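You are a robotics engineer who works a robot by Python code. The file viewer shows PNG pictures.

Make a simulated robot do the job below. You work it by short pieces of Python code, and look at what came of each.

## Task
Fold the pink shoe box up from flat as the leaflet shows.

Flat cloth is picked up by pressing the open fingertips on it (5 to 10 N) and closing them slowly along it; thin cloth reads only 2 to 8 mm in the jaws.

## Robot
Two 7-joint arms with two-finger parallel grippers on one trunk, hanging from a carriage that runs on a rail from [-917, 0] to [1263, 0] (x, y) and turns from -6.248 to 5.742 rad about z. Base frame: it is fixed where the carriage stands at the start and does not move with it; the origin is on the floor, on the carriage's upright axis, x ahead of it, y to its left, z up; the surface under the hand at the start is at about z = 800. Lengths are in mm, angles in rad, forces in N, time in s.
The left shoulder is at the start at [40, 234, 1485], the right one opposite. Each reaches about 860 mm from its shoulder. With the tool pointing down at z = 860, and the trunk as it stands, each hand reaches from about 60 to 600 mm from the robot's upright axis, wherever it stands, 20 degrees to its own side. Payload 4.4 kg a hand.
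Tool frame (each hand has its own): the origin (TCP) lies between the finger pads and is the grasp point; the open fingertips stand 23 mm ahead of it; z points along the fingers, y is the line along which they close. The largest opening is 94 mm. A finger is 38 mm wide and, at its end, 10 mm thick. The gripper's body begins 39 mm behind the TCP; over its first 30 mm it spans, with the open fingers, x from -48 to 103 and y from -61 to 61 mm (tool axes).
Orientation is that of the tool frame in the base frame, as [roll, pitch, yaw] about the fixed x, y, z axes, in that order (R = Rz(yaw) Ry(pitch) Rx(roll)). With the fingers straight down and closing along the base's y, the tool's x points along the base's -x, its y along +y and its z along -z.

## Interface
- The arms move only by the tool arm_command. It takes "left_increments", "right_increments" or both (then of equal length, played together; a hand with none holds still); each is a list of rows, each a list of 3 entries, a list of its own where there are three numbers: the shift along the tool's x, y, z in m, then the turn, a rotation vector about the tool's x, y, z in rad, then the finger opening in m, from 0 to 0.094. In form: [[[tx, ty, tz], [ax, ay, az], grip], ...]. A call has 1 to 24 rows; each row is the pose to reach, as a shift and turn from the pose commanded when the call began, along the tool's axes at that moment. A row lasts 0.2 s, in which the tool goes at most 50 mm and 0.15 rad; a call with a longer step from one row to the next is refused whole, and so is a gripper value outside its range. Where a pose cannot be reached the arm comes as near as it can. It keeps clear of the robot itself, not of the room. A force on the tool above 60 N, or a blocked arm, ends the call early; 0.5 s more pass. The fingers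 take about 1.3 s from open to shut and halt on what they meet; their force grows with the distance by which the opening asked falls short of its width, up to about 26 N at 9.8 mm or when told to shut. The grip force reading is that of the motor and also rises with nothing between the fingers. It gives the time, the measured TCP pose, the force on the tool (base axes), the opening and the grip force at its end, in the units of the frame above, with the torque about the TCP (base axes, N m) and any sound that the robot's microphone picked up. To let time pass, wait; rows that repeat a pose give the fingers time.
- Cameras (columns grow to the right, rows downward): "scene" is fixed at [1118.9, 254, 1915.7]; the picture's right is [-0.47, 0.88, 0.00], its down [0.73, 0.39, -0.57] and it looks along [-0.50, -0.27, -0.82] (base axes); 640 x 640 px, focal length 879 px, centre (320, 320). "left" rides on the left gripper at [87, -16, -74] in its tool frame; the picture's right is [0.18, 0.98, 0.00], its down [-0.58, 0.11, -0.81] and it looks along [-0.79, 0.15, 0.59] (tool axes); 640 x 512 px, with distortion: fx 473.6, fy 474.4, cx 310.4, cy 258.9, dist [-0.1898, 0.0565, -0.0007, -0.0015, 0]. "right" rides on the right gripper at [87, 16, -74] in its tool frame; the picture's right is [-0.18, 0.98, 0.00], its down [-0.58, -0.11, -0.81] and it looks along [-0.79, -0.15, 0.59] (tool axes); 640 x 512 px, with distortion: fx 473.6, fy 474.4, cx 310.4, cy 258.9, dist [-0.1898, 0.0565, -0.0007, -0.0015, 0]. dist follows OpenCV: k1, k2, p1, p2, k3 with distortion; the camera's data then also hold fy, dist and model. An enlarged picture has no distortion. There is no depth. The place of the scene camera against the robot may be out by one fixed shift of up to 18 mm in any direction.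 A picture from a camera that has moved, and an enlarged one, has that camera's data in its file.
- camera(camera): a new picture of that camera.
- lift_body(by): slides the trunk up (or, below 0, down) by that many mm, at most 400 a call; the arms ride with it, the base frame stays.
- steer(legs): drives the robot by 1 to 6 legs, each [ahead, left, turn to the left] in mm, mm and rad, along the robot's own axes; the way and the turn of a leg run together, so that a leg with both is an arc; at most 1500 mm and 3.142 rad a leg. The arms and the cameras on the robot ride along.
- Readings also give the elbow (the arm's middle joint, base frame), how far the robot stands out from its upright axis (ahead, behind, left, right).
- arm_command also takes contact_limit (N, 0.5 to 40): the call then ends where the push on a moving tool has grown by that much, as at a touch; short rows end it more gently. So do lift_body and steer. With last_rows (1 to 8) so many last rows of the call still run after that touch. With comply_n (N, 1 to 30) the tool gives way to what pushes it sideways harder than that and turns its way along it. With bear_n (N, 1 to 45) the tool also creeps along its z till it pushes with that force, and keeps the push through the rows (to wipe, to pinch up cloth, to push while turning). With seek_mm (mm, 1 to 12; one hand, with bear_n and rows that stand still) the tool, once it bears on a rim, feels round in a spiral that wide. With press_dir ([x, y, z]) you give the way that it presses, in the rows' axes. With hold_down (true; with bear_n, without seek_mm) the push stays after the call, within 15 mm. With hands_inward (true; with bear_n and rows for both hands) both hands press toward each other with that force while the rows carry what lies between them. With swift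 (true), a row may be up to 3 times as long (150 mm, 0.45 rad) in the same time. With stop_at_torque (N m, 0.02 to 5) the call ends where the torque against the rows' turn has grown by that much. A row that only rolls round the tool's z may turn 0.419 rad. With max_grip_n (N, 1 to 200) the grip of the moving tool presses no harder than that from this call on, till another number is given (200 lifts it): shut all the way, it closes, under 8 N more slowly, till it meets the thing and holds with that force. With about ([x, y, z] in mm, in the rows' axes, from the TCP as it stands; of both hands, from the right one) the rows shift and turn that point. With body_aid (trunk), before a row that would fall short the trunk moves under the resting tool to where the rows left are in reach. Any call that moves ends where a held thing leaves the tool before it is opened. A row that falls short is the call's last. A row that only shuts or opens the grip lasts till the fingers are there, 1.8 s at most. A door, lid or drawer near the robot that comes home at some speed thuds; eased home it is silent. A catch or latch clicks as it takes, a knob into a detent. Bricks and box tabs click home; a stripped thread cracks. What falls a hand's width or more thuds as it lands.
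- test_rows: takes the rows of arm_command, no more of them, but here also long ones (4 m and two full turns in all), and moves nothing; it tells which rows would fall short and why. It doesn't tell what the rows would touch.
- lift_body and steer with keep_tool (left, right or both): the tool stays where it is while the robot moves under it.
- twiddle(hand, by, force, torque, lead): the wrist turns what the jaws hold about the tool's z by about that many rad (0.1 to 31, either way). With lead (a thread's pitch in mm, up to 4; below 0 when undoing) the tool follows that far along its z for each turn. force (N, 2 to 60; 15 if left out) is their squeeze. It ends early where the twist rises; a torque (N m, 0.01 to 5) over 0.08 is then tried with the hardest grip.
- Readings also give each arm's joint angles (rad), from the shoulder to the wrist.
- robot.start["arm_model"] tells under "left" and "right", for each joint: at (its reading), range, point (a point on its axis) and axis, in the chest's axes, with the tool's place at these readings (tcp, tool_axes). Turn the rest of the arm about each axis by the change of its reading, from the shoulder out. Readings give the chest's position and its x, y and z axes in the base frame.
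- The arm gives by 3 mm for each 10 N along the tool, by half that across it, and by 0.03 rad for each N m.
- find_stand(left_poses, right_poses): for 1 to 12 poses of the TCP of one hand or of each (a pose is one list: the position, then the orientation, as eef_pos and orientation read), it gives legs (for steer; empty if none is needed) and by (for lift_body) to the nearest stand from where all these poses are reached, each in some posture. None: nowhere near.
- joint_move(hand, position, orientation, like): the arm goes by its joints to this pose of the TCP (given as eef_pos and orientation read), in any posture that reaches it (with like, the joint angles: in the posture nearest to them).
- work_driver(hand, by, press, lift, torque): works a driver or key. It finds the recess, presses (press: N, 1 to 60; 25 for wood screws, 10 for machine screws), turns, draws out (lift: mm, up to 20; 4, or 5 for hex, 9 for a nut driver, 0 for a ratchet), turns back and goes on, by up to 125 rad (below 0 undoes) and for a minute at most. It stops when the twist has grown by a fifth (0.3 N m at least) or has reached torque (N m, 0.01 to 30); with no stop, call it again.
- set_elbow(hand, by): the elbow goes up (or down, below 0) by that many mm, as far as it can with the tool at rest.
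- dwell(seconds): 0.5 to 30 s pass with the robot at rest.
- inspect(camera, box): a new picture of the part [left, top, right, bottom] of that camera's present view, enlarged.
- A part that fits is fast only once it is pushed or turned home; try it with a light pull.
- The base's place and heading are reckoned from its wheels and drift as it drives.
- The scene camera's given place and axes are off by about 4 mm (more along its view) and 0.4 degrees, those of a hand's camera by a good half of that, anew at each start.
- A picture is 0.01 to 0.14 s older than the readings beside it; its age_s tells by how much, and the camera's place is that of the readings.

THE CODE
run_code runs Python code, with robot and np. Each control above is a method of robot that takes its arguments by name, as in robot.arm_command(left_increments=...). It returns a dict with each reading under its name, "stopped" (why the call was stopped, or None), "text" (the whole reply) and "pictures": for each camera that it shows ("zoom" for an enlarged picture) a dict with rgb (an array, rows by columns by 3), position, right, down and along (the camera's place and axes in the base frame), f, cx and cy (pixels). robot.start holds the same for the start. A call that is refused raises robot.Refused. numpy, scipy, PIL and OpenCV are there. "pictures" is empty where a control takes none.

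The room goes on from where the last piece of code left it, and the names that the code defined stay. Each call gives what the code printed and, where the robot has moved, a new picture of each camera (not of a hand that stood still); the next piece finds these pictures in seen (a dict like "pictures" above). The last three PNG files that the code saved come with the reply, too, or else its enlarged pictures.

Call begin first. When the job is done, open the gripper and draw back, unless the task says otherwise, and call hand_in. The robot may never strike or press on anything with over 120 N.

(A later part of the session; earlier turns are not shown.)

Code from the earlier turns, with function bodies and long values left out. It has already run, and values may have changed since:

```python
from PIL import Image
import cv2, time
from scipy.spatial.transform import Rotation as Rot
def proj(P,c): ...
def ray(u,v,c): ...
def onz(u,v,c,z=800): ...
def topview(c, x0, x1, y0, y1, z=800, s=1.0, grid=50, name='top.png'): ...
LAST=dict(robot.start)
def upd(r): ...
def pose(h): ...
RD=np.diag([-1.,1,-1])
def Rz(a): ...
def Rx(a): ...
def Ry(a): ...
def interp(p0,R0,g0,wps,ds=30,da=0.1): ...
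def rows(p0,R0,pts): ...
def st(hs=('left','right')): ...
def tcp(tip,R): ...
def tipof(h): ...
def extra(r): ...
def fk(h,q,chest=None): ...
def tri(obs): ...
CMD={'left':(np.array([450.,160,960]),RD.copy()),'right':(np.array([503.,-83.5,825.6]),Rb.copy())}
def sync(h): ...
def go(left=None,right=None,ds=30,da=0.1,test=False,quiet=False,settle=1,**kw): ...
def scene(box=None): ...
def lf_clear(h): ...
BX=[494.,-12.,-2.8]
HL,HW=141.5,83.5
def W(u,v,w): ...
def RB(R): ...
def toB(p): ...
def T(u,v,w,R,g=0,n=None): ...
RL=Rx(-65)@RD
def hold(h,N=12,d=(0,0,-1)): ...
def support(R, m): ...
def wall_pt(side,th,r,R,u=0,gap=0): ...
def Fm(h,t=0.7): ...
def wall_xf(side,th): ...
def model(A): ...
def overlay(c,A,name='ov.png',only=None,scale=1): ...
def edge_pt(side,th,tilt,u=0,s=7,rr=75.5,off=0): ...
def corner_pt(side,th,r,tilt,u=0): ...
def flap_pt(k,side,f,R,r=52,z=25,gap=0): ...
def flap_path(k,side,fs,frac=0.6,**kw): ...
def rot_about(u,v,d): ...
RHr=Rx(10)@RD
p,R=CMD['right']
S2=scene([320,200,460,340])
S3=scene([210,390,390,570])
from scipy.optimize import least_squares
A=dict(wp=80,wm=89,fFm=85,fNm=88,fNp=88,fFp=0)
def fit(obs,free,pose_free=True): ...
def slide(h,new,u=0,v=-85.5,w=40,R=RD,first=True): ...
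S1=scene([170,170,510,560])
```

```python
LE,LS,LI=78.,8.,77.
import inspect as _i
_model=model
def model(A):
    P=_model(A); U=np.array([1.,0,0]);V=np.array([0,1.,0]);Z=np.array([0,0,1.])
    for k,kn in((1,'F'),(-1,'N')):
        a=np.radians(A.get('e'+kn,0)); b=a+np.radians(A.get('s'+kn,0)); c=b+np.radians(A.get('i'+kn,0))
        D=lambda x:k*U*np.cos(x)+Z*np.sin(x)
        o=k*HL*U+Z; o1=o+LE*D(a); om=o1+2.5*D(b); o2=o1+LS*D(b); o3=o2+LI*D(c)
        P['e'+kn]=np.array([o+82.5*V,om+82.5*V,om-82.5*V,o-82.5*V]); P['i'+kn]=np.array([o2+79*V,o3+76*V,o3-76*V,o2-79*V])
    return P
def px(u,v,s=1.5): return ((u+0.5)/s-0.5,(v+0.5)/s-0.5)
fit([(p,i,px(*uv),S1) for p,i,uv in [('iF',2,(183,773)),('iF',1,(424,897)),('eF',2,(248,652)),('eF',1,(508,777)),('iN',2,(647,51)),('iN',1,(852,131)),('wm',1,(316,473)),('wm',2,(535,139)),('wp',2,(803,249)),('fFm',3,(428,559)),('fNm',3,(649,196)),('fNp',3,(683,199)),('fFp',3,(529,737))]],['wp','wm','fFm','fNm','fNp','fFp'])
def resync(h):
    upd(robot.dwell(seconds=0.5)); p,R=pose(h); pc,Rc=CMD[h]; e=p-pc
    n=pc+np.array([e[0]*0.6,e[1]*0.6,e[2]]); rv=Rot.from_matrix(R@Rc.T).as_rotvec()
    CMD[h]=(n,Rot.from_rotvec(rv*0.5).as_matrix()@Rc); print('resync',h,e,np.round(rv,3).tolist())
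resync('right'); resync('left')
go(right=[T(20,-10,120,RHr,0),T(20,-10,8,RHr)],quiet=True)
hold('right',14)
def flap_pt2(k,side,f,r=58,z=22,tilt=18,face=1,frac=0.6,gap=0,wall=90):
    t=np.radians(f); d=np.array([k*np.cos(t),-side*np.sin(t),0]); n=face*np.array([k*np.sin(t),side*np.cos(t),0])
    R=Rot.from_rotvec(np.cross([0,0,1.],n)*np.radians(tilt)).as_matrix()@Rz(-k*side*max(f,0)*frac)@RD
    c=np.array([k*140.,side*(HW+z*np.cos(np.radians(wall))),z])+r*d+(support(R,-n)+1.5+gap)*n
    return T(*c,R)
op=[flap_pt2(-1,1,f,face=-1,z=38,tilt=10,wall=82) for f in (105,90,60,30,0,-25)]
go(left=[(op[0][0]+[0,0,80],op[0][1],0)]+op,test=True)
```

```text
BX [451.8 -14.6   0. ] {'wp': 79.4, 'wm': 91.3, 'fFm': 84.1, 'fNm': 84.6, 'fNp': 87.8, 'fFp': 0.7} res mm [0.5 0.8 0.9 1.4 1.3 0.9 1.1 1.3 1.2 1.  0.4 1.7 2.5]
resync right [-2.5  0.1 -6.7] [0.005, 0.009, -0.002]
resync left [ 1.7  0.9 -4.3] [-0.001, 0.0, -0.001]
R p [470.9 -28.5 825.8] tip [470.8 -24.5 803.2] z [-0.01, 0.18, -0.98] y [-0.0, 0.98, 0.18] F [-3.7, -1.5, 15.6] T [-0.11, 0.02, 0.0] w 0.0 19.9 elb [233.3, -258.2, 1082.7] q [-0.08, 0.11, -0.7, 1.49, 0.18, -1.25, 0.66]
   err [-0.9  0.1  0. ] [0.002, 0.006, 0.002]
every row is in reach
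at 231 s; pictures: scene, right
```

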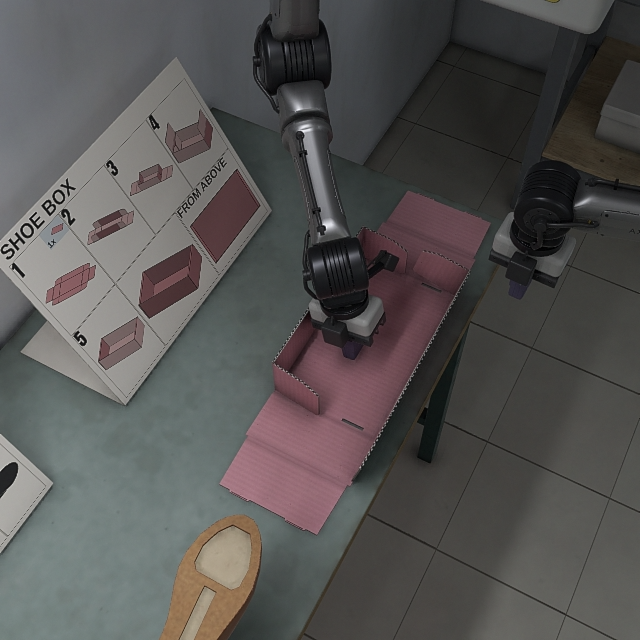

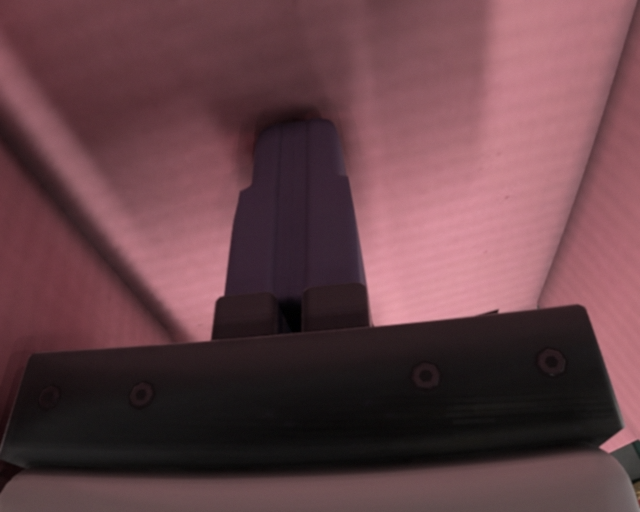

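```python
def rehold(h,u,v,R,N=14):
    b=toB(CMD[h][0]+23*CMD[h][1][:,2])
    go(**{h:[(CMD[h][0]+[0,0,18],None,None)]},quiet=True); resync(h)
    go(**{h:[T(u,v,16,R),T(u,v,7,R)]},quiet=True,ds=20); hold(h,N)
rehold('right',65,-10,RHr)
def opn(fs): return [flap_pt2(-1,1,f,face=-1,z=38,tilt=10,wall=82,r=48) for f in fs]
op=opn([105])
go(left=[(op[0][0]+[0,0,80],op[0][1],0)],quiet=True)
r=go(left=op,quiet=True,ds=10,contact_limit=4)
for seg in (range(95,44,-10),range(35,-26,-10)):
    if r['stopped']: break
    r=go(left=opn(seg),quiet=True,ds=10,contact_limit=5)
    print(seg[-1],Fm('left'),toB(tipof('left')),LAST['right_ft_force'])
if not r['stopped']:
    go(left=opn([-15,-5,5,15,25]),quiet=True,ds=12)
    go(left=[(CMD['left'][0]+[0,0,70],None,0),T(-120,190,110,RD)],quiet=True)
A.update(fNp=0)
S1=scene([170,170,510,560]); overlay(S1,A,'ov1.png',scale=1.5)
```

```text
resync right [ 0.2  0.1 -3.7] [0.0, 0.008, 0.001]
R p [514.3 -30.1 825.9] tip [514.2 -26.1 803.2] z [-0.01, 0.17, -0.98] y [-0.0, 0.98, 0.17] F [-2.1, -1.7, 10.5] T [-0.1, 0.03, -0.03] w 0.0 20.6 elb [266.8, -244.5, 1083.1] q [0.01, 0.08, -0.67, 1.4, 0.22, -1.26, 0.62]
   err [-2.5 -1.5  0. ] [-0.001, 0.005, 0.003]
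45 [0.2 1.1 0. ] [-162.5   44.8   36.1] [-4.2, -0.7, 14.3]
-25 [ 0.1 -1.2 -0.3] [-188.6   93.    38.3] [-2.1, -1.0, 12.7]
at 253 s; pictures: scene, right, left, ov1.png
```

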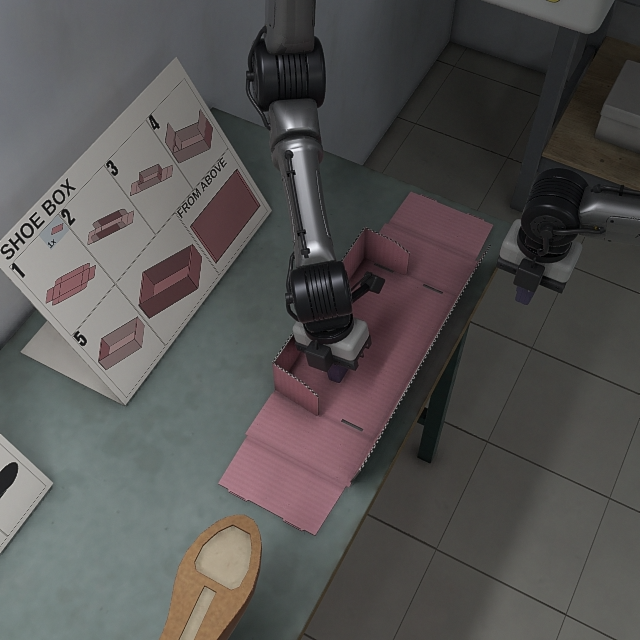

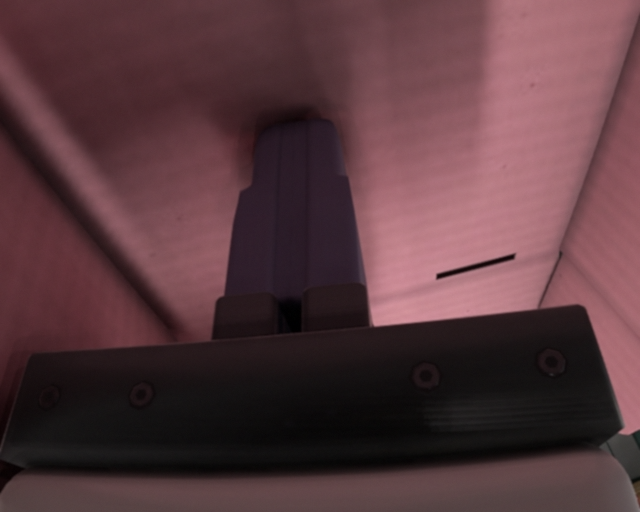

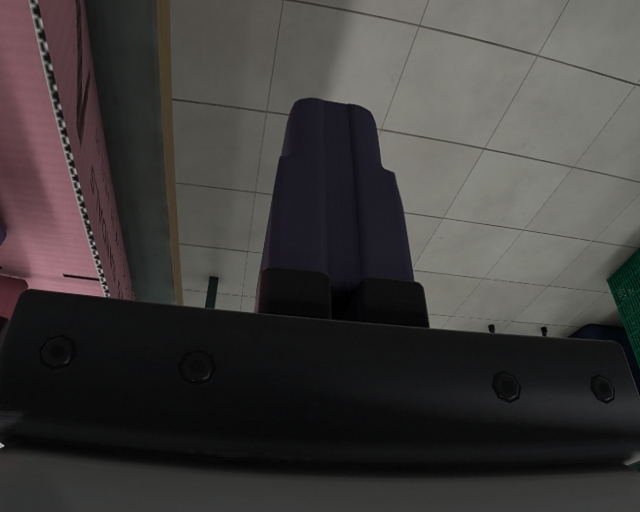

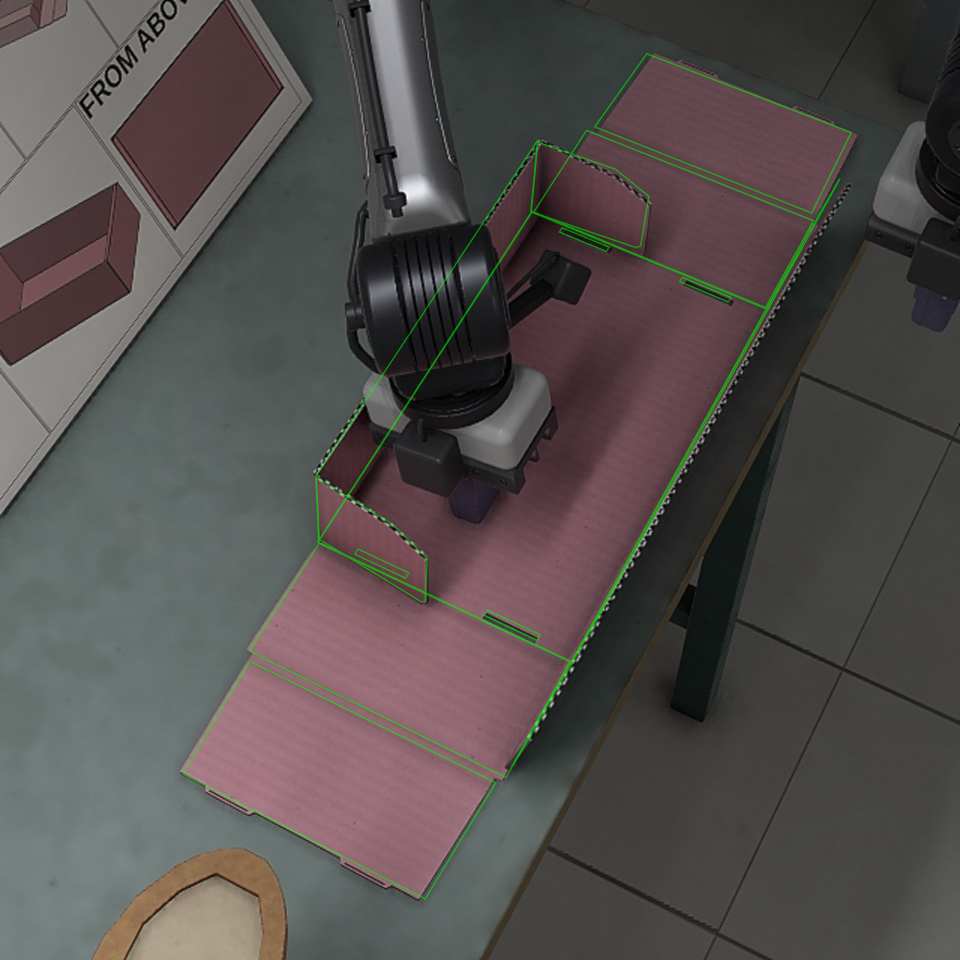

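```python
rot_about(65,-10,-0.3)
go(left=[T(55,170,90,RL),wall_pt(1,62,63,RL,u=55)],quiet=True)
r=go(left=[wall_pt(1,t,63,RL,u=55) for t in (70,80,90,100,108,116,122,126)],quiet=True,ds=6,contact_limit=9,settle=3)
print(Fm('left'),toB(tipof('left')),LAST['right_ft_force'])
go(left=[wall_pt(1,t,63,RL,u=55) for t in (116,106,96,86,76,66)]+[T(55,150,120,Rx(-20)@RD)],quiet=True,ds=15)
A.update(wp=88,wm=90)
S1=scene([170,170,510,560]); overlay(S1,A,'ov1.png',scale=1.5)
```

```text
[-1.5  3.4  4.5] [56.7 51.  52.8] [-3.0, -2.2, 13.5]
at 265 s; pictures: scene, left, ov1.png
```

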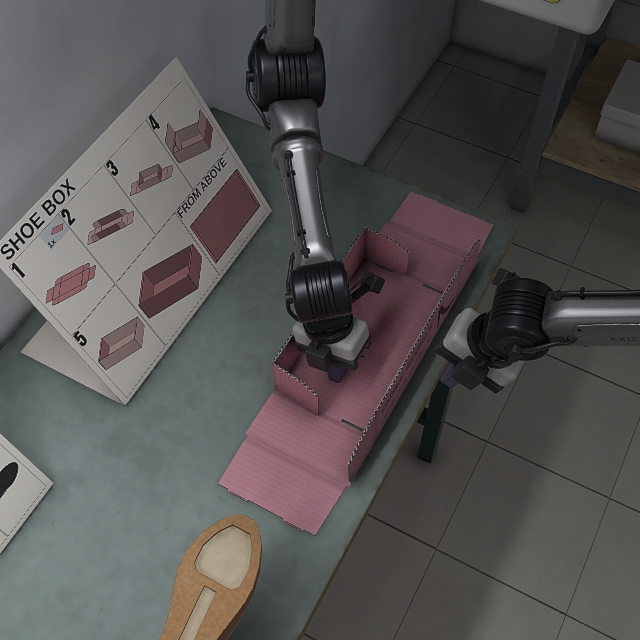

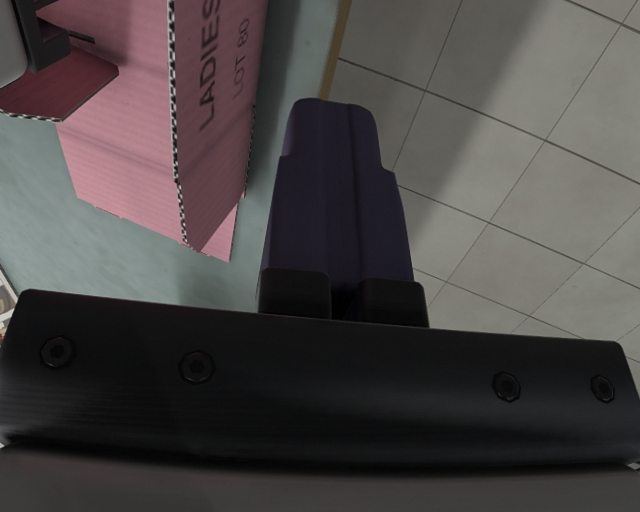

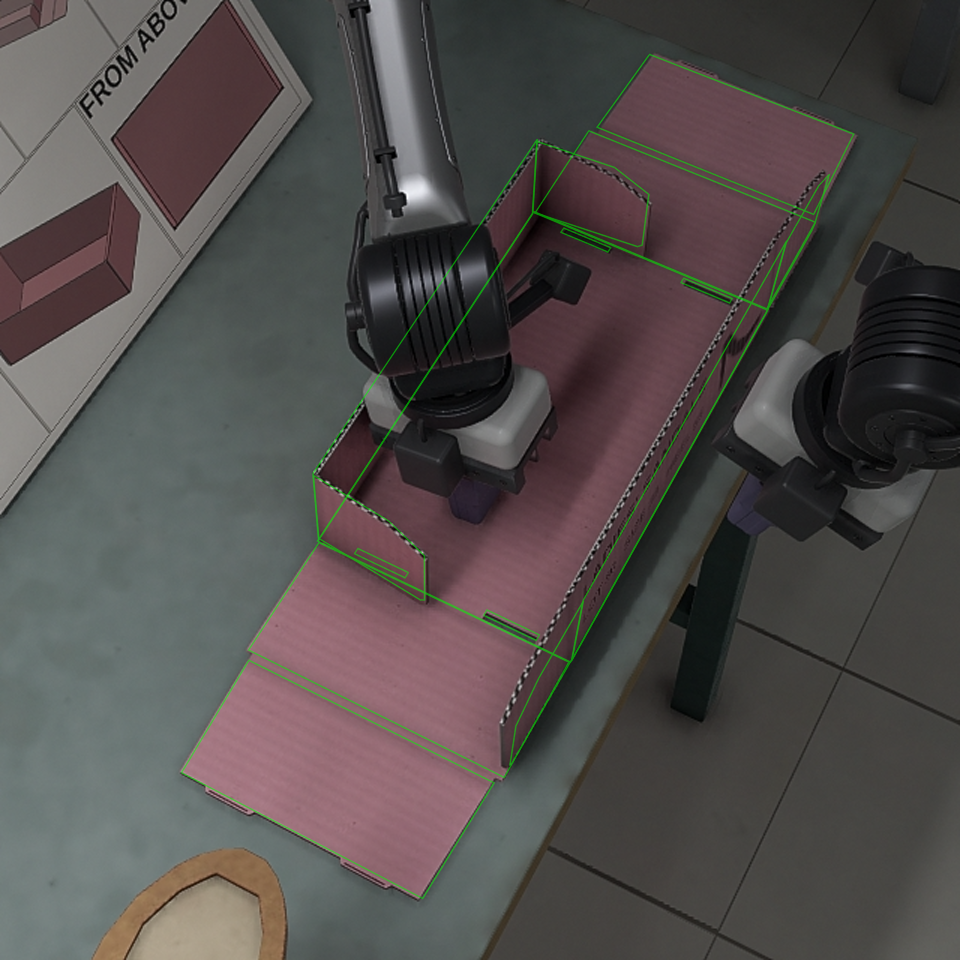

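```python
def meas_wall(side,name=None):
    # top edge (black and white flute pattern) located in the scene picture
    c=scene([230,190,500,510]); g=c['rgb'].astype(float)
    pink=cv2.GaussianBlur((g[...,0]-g[...,1])/(g.sum(-1)+20),(0,0),1.0).astype(np.float32); lum=g.mean(-1).astype(np.float32)
    best=[]
    for th in np.arange(70,105,0.5):
        o,e,n=wall_xf(side,th); pts=np.array([W(*(o+76*e+np.array([u,0,0]))) for u in np.arange(-130,130,0.7)])
        uv=proj(pts,c).astype(np.float32); l=cv2.remap(lum,uv[None,:,0],uv[None,:,1],cv2.INTER_LINEAR)[0]
        best.append((np.median(np.abs(l[4:]-l[:-4]))+0.3*np.mean(np.abs(l[4:]-l[:-4])),th))
    b=np.array(best); w=np.clip(b[:,0]-0.5*b[:,0].max(),0,None); return round(float((w*b[:,1]).sum()/w.sum()),1),round(b[:,0].max(),1)
print(meas_wall(1),meas_wall(-1))
RO=Rx(-20)@RD
def out_pt(th,u=65):
    t=np.radians(th); E=np.array([u,HW+75*np.cos(t)-1.2,1+75*np.sin(t)]); return T(*(E+9*RO[:,2]-9.8*RO[:,1]),RO)
a=out_pt(105)
r=go(left=[(a[0]+[0,0,40],a[1],0),a,out_pt(70)],test=True)
if r['text'].startswith('every'):
    go(left=[(a[0]+[0,0,40],a[1],0),a],quiet=True,ds=15)
    go(left=[out_pt(t) for t in (95,88,82,77,72)],quiet=True,ds=6,contact_limit=6,settle=2); print(Fm('left'),toB(tipof('left')))
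    go(left=[out_pt(t) for t in (80,90,102)]+[(a[0]+[0,0,40],a[1],0),T(55,150,120,RO)],quiet=True,ds=15)
    print(meas_wall(1),meas_wall(-1))
```

```text
(93.2, np.float64(58.8)) (91.6, np.float64(22.3))
every row is in reach
[ 0.4 -1.4 -0.3] [67.3 92.3 66.7]
(81.5, np.float64(59.2)) (91.6, np.float64(21.9))
at 274 s; pictures: scene, left, 239_zoom.png, 245_zoom.png, 246_zoom.png
```

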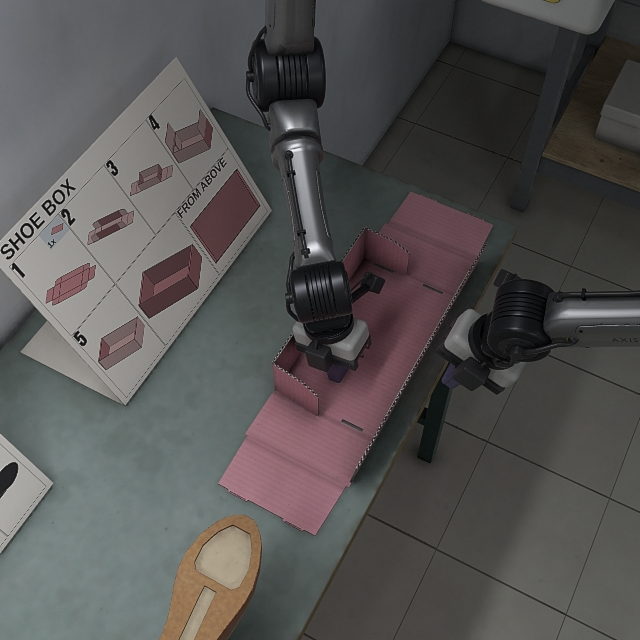

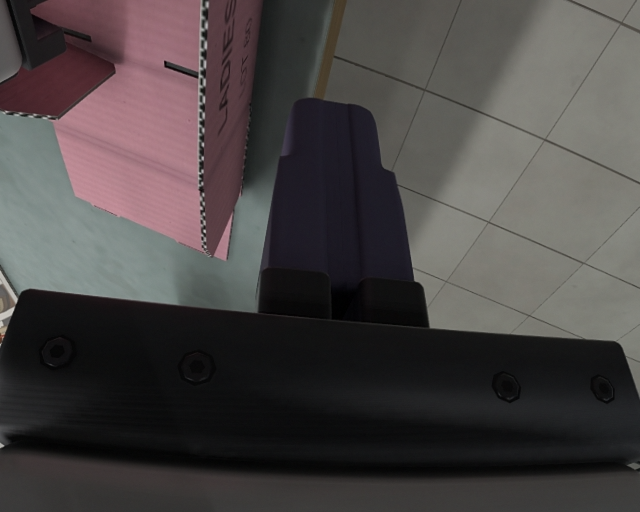

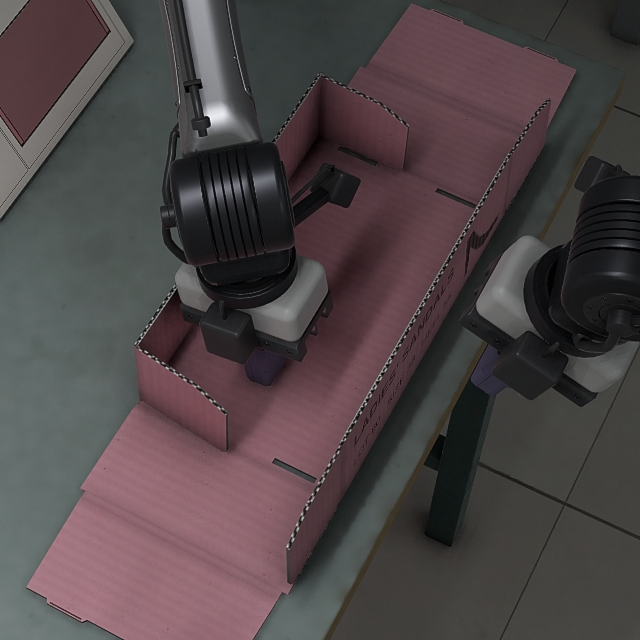

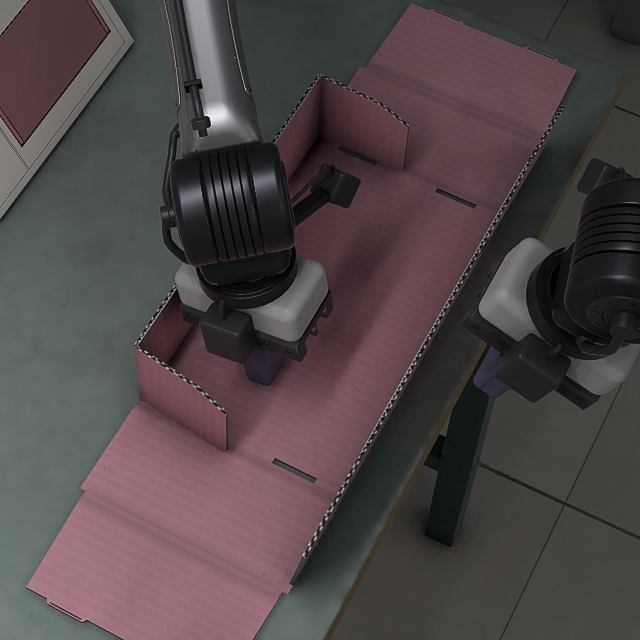

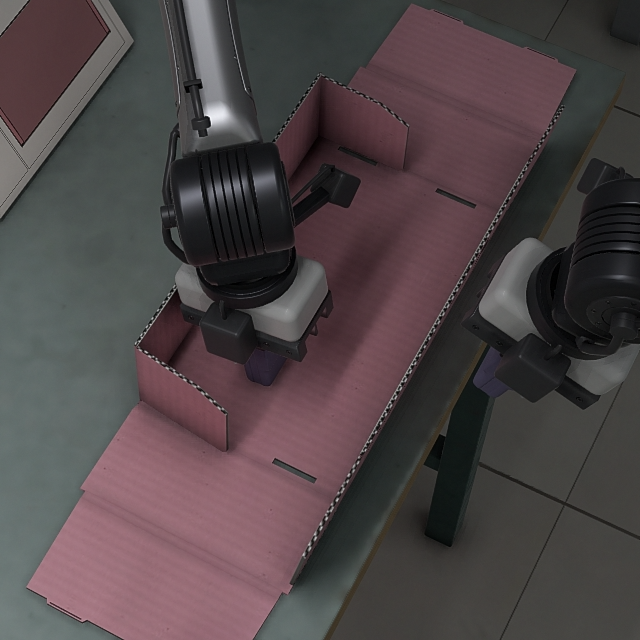

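```python
def setwall(th):
    go(left=[T(55,170,90,RL),wall_pt(1,66,63,RL,u=55)],quiet=True)
    go(left=[wall_pt(1,t,63,RL,u=55) for t in (72,80,90,100,108,114,th)],quiet=True,ds=6,contact_limit=9,settle=3)
    print(Fm('left'),toB(tipof('left')),LAST['right_ft_force'])
    go(left=[wall_pt(1,t,63,RL,u=55) for t in (110,100,90,80,66)]+[T(55,150,120,RO)],quiet=True,ds=15)
    print(meas_wall(1))
setwall(121)
near=[flap_pt2(-1,1,f,z=np.interp(f,[60,100],[20,32]),tilt=np.interp(f,[60,100],[20,14])) for f in (-15,0,30,60,90,110,128)]
go(left=[(near[0][0]+[0,0,90],near[0][1],0)]+near,test=True)
```

```text
[-1.2  3.1  1.2] [57.1 53.1 55.6] [-1.6, -2.1, 13.4]
(93.5, np.float64(58.5))
every row is in reach
at 285 s; pictures: scene, 252_zoom.png
```

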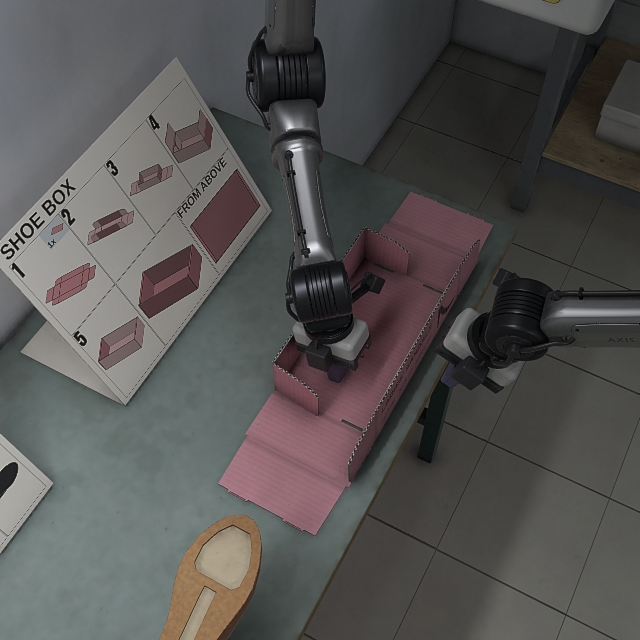

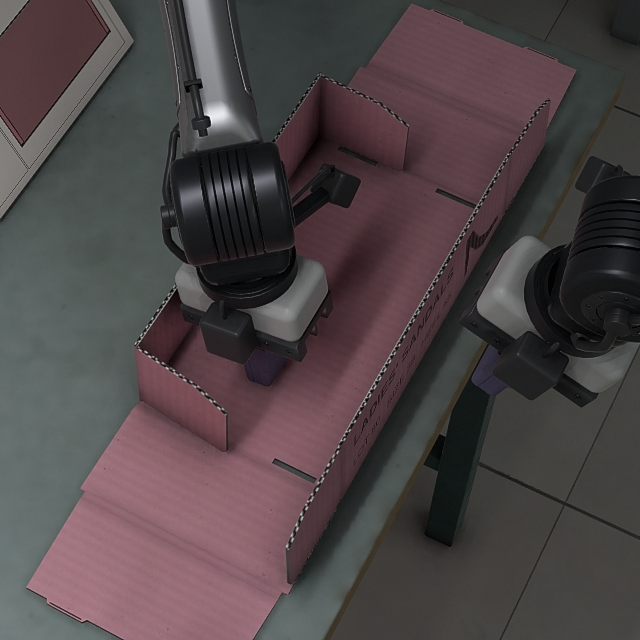

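```python
a=out_pt(105)
go(left=[(a[0]+[0,0,40],a[1],0),a],quiet=True,ds=15)
go(left=[out_pt(t) for t in (95,91,88)],quiet=True,ds=4,settle=2)
go(left=[out_pt(102),(a[0]+[0,0,40],a[1],0),T(-50,160,120,RO)],quiet=True,ds=15)
print(meas_wall(1))
def fp(k,side,fs): return [flap_pt2(k,side,f,z=np.interp(f,[60,100],[20,32]),tilt=np.interp(f,[60,100],[20,14]),r=62) for f in fs]
def fold_flap(h,k,side,top=128):
    a=fp(k,side,[-18])[0]
    go(**{h:[(a[0]+[0,0,90],a[1],0),a]},quiet=True,ds=25)
    for seg in (range(-10,46,9),range(53,91,9),[98,106,114,121,top]):
        r=go(**{h:fp(k,side,seg)},quiet=True,ds=12,contact_limit=4)
        print(seg[-1],LAST[h+'_ft_force'],toB(tipof(h)))
        if r['stopped']: return False
    go(**{h:fp(k,side,(115,105,95,85,75,65))},quiet=True,ds=12)
    go(**{h:[(CMD[h][0]+[0,0,90],None,0),T(k*150,side*170,130,RD)]},quiet=True); return True
ok=fold_flap('left',-1,1)
A.update(wp=88,fNp=88)
S1=scene([170,170,510,560]); overlay(S1,A,'ov1.png',scale=1.5)
```

```text
(87.0, np.float64(61.7))
44 [-0.5, -0.7, 0.3] [-193.8   50.3   19.1]
89 [0.2, -0.3, -0.6] [-156.8   21.6   27.7]
128 [-1.5, -0.7, 0.1] [-114.4   21.2   32.8]
at 311 s; pictures: scene, left, ov1.png
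```

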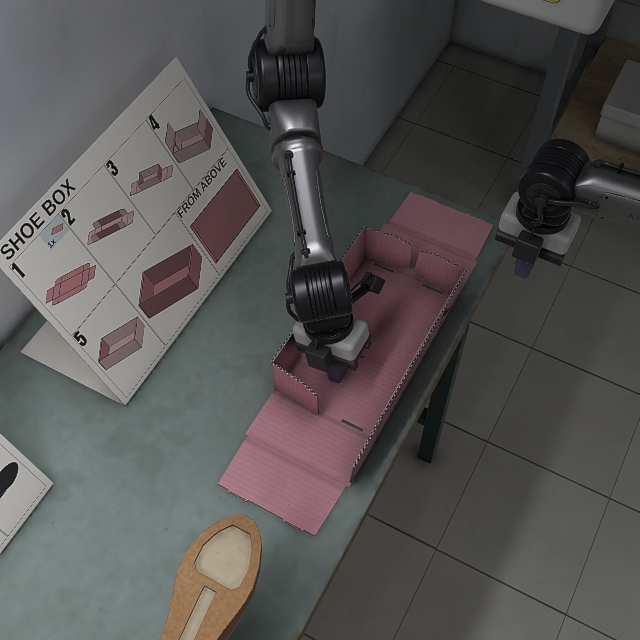

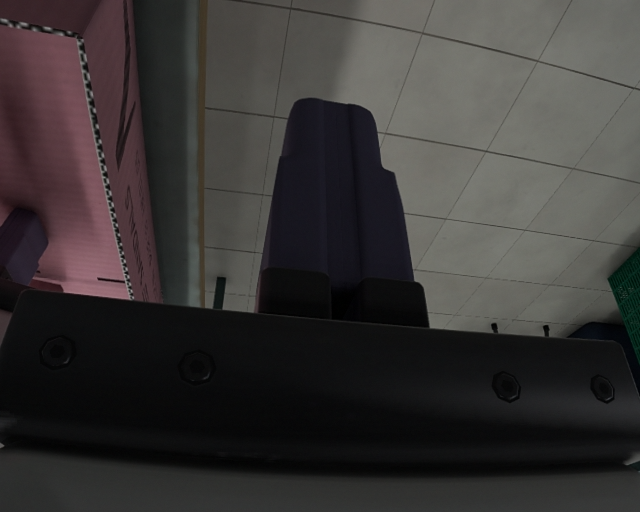

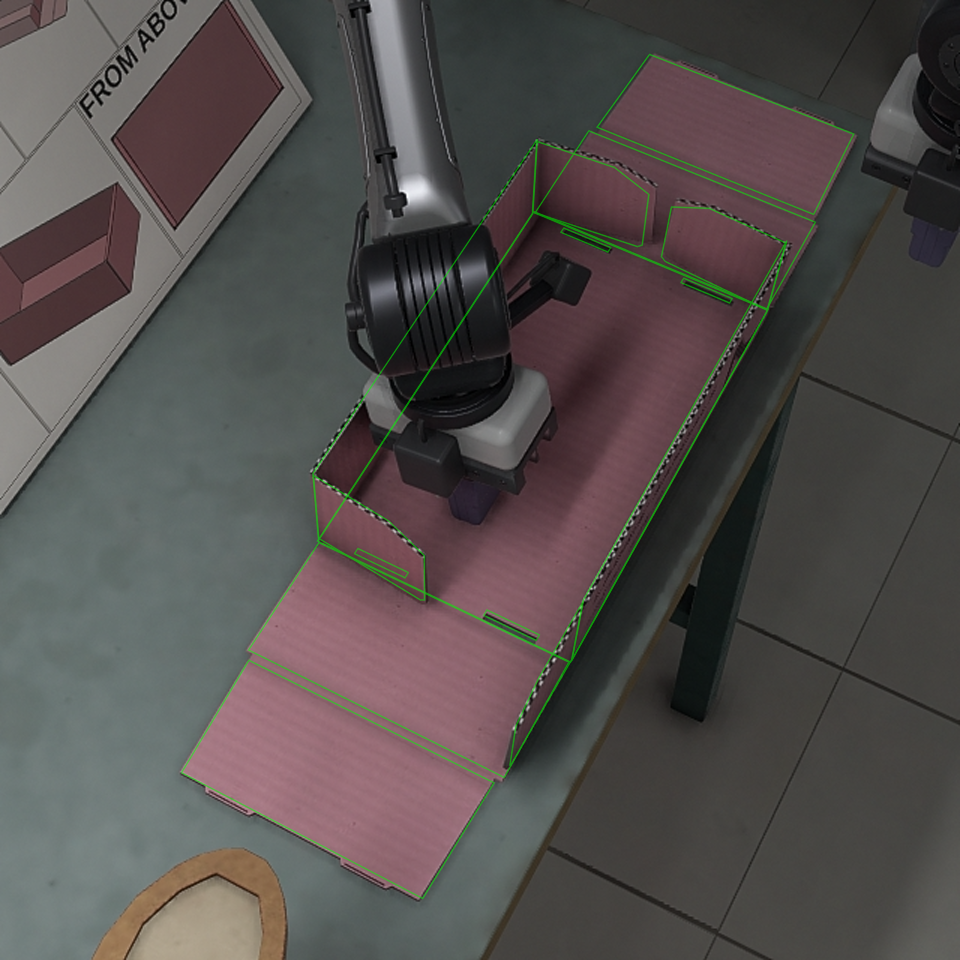

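```python
rehold('right',-15,-10,RHr)
go(left=T(150,170,130,RD),quiet=True)
far=fp(1,1,(-18,0,30,60,90,110,128))
r=go(left=[(far[0][0]+[0,0,90],far[0][1],0)]+far,test=True)
if r['text'].startswith('every'):
    ok=fold_flap('left',1,1)
    A.update(fFp=86,fNm=77,fNp=85,wp=87)
    S1=scene([170,170,510,560]); overlay(S1,A,'ov1.png',scale=1.5)
```

```text
resync right [-3.7  1.  -4.9] [0.0, 0.004, -0.001]
R p [437.  -30.  825.4] tip [436.9 -26.  802.7] z [-0.0, 0.17, -0.98] y [0.01, 0.98, 0.17] F [-3.9, -1.2, 14.3] T [-0.08, 0.07, 0.01] w 0.0 20.7 elb [202.8, -261.3, 1087.5] q [-0.16, 0.13, -0.7, 1.56, 0.13, -1.24, 0.69]
   err [ 0.2 -1.8  0. ] [0.0, 0.004, -0.002]
every row is in reach
44 [-0.2, 1.0, -0.8] [195.8  49.6  20.1]
89 [0.9, 0.2, -0.9] [161.   20.4  27. ]
128 [0.8, 0.2, -0.4] [118.7  22.3  31.9]
at 334 s; pictures: scene, right, left, ov1.png
```

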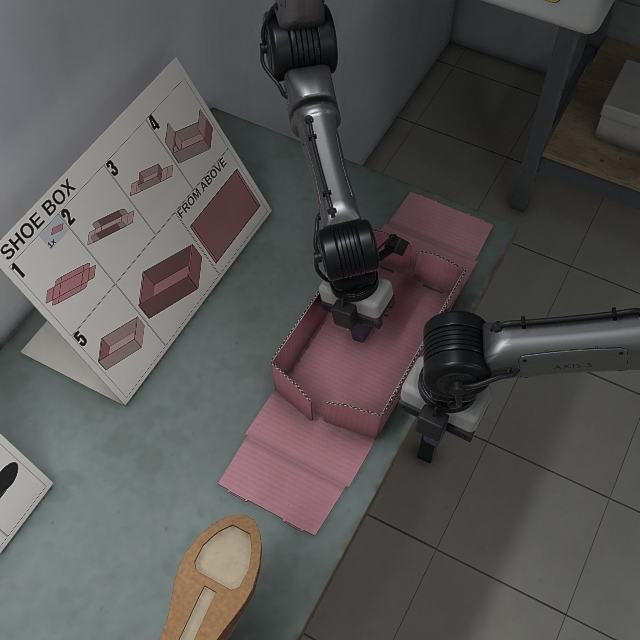

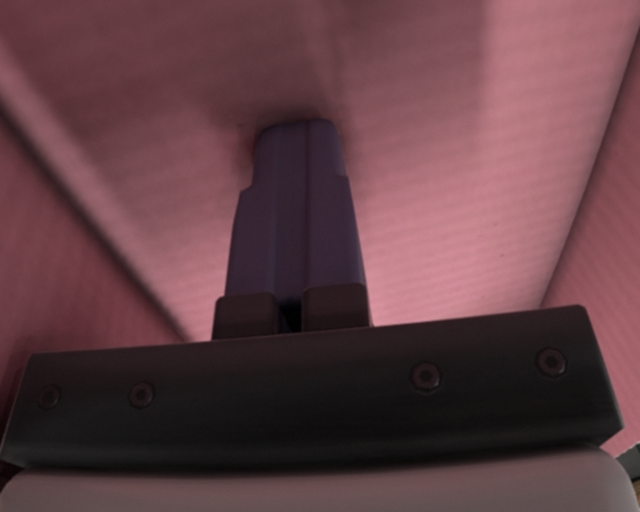

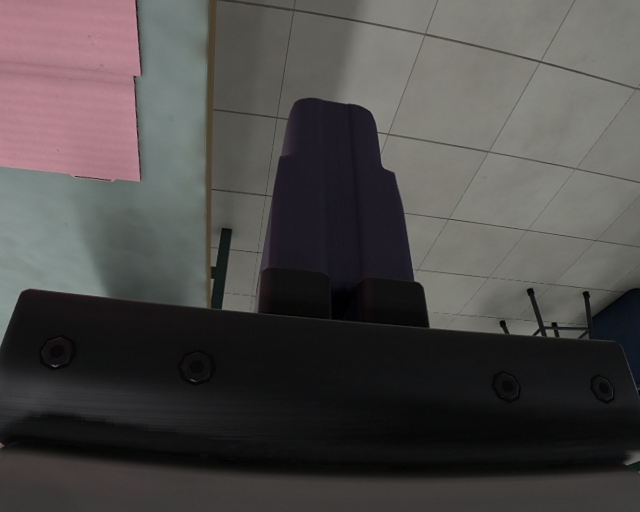

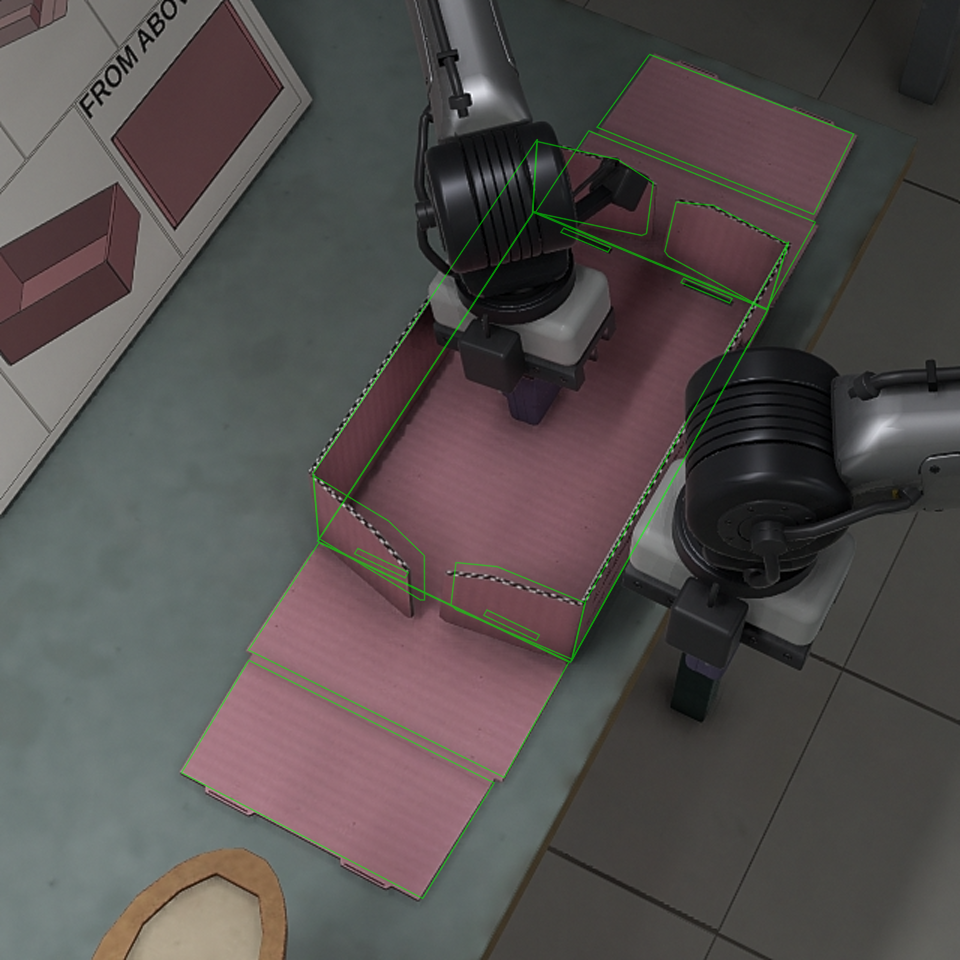

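```python
def pair_pt(k,delta,w=64,z=28,pitch=15):
    R=Ry(k*pitch)@RD   # fingers point toward -k*u
    lead=support(R,np.array([-k*1.,0,0]))
    return T(k*(141.2-delta+lead),0,z,R,w)
print((Ry(15)@RD)[:,2])
def pair_push(h,k,f):
    dl=(HW-32-9)*np.tan(np.radians(f-90))
    a=pair_pt(k,-28)
    r=go(**{h:[(a[0]+[0,0,85],a[1],a[2]),a,pair_pt(k,dl)]},test=True)
    if not r['text'].startswith('every'): return
    go(**{h:[(a[0]+[0,0,85],a[1],a[2]),(None,None,None,3),a]},quiet=True,ds=25)
    r=go(**{h:[pair_pt(k,dl)]},ds=6,contact_limit=7,settle=2)
    robot.camera(camera=h)
    go(**{h:[a,(a[0]+[0,0,85],a[1],a[2])]},quiet=True,ds=12)
pair_push('left',1,131)
go(left=T(120,190,130,RD,64),quiet=True)
A.update(fFp=90,fFm=90)
S1=scene([170,170,510,560]); overlay(S1,A,'ov1.png',scale=1.5)
```

```text
[-0.3  0.  -1. ]
every row is in reach
L p [582.4 -16.5 850.4] tip [576.5 -16.5 828.2] z [-0.26, 0.0, -0.97] y [0.0, 1.0, -0.0] F [2.0, 0.2, 0.9] T [0.02, -0.02, 0.02] w 64.2 0.1 elb [468.5, 223.5, 1165.6] q [0.66, 0.06, -1.47, 0.99, 0.98, -1.27, 0.98]
   err [ 2.5 -1.6  0.2] [-0.001, -0.004, 0.0]
at 345 s; pictures: scene, left, ov1.png
```

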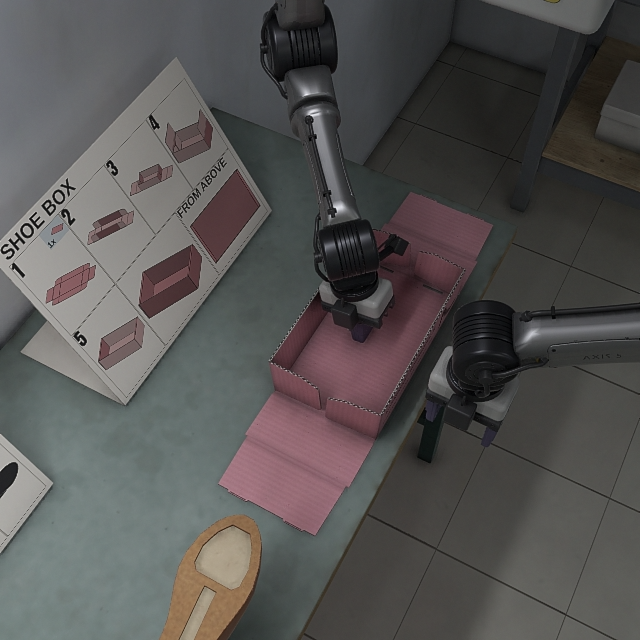

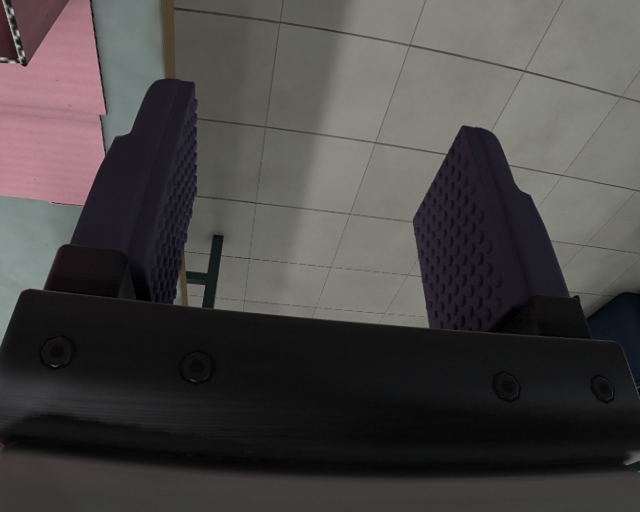

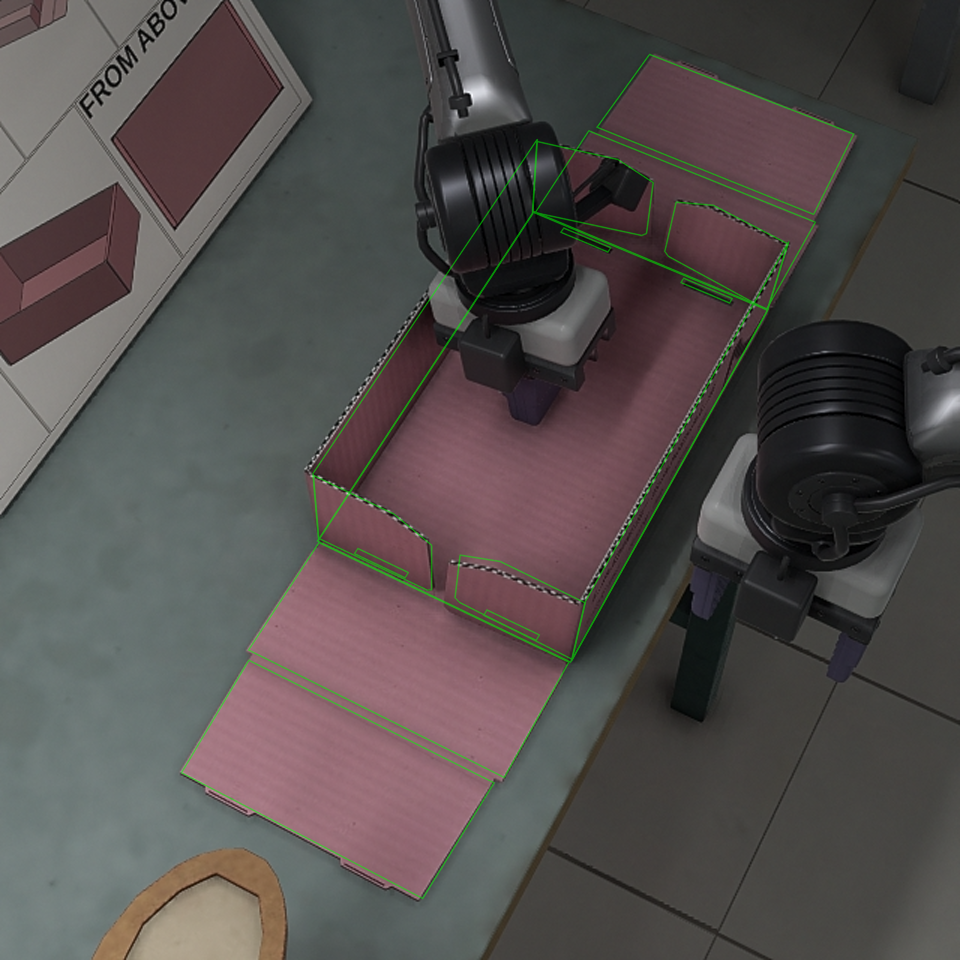

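```python
rehold('right',65,-10,RHr)
go(left=T(-150,170,130,RD,64),quiet=True)
pair_push('left',-1,128)
go(left=T(-100,200,130,RD,0),quiet=True)
A.update(fFp=87,fFm=89,fNm=90,fNp=90,wm=87)
S1=scene([170,170,510,560]); overlay(S1,A,'ov1.png',scale=1.5)
print(meas_wall(1),meas_wall(-1))
```

```text
resync right [-0.7 -2.1 -4.3] [0.0, 0.004, -0.002]
R p [517.  -31.9 826.9] tip [516.9 -27.9 804.2] z [-0.0, 0.17, -0.98] y [0.01, 0.98, 0.17] F [-3.0, -1.7, 14.6] T [-0.09, 0.02, 0.0] w 0.0 20.9 elb [267.5, -242.0, 1085.8] q [0.01, 0.07, -0.65, 1.39, 0.22, -1.25, 0.61]
   err [ 0.2 -3.3  0. ] [0.0, 0.004, -0.004]
every row is in reach
L p [319.9 -12.9 849.3] tip [325.8 -13.  827.1] z [0.26, -0.0, -0.97] y [0.01, 1.0, -0.0] F [-1.3, -0.6, -0.2] T [-0.03, 0.07, 0.04] w 64.1 0.0 elb [316.3, 298.3, 1102.2] q [0.22, 0.26, -1.74, 1.67, -0.08, -1.42, 1.74]
   err [-0.3  0.7 -0.9] [-0.002, 0.002, -0.002]
(86.5, np.float64(59.5)) (86.7, np.float64(25.2))
at 364 s; pictures: scene, right, left, ov1.png
```

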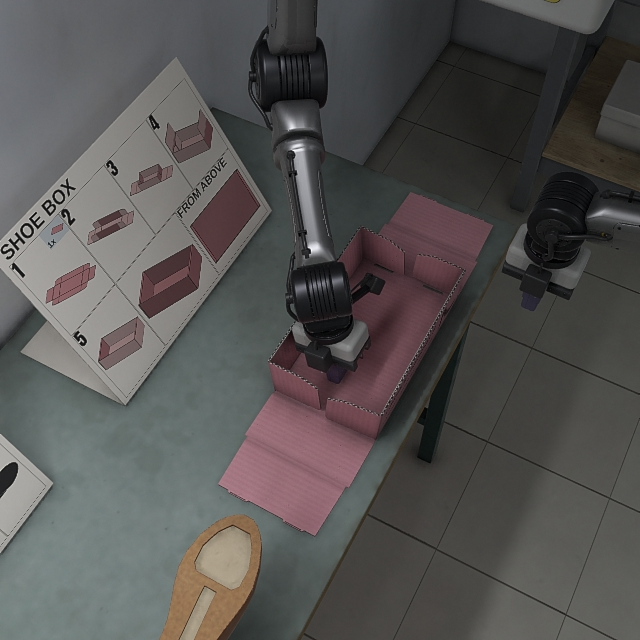

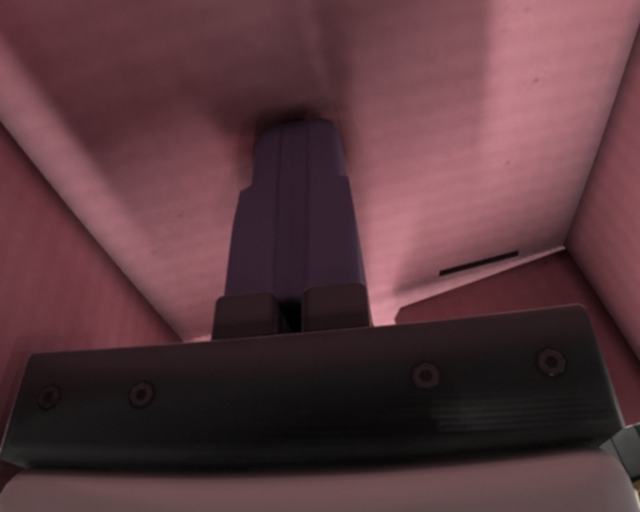

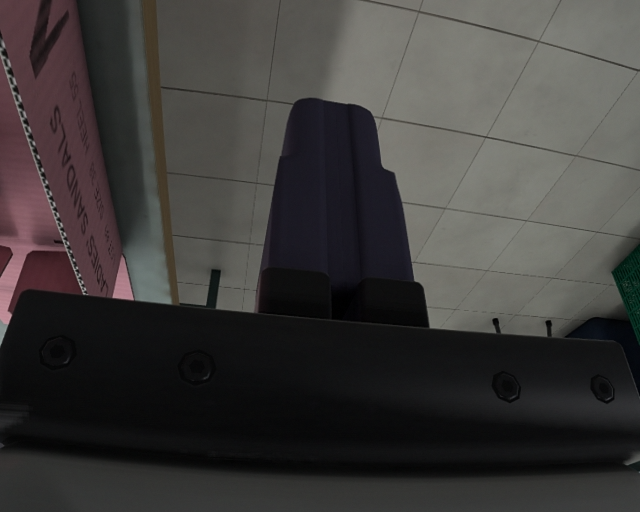

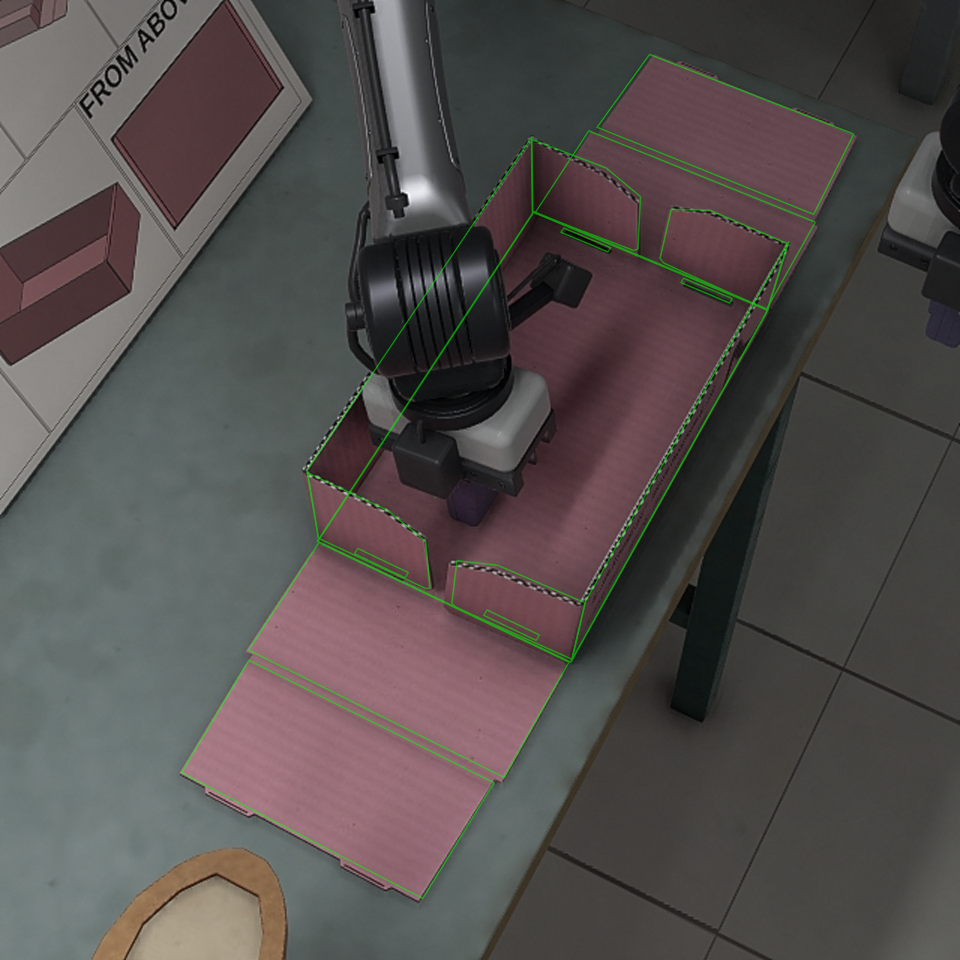

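```python
go(right=[(CMD['right'][0]+[0,0,20],None,None)],quiet=True); resync('right')
go(right=[T(50,-10,110,RHr)],quiet=True)
go(left=T(-100,270,130,RD,0),quiet=True)
slide('right',[450.,52,0],v=-86)
A.update(wm=90)
S1=scene([210,190,550,580]); overlay(S1,A,'ov1.png',scale=1.5)
```

```text
resync right [-0.2  0.1 -5.6] [-0.008, -0.003, -0.003]
grip 2.7 10.6 [0.7, 0.6, -0.1]
R p [449.7 -34.9 863.5] tip [449.7 -34.9 840.5] z [0.0, 0.0, -1.0] y [-0.0, 1.0, 0.0] F [-0.7, 0.0, 0.4] T [-0.01, 0.01, 0.0] w 2.7 10.7 elb [215.9, -253.0, 1085.5] q [-0.12, 0.11, -0.74, 1.65, -0.0, -1.48, 0.75]
   err [-0.3 -0.9  0.5] [0.001, -0.002, 0.001]
at 378 s; pictures: scene, right, left, ov1.png
```

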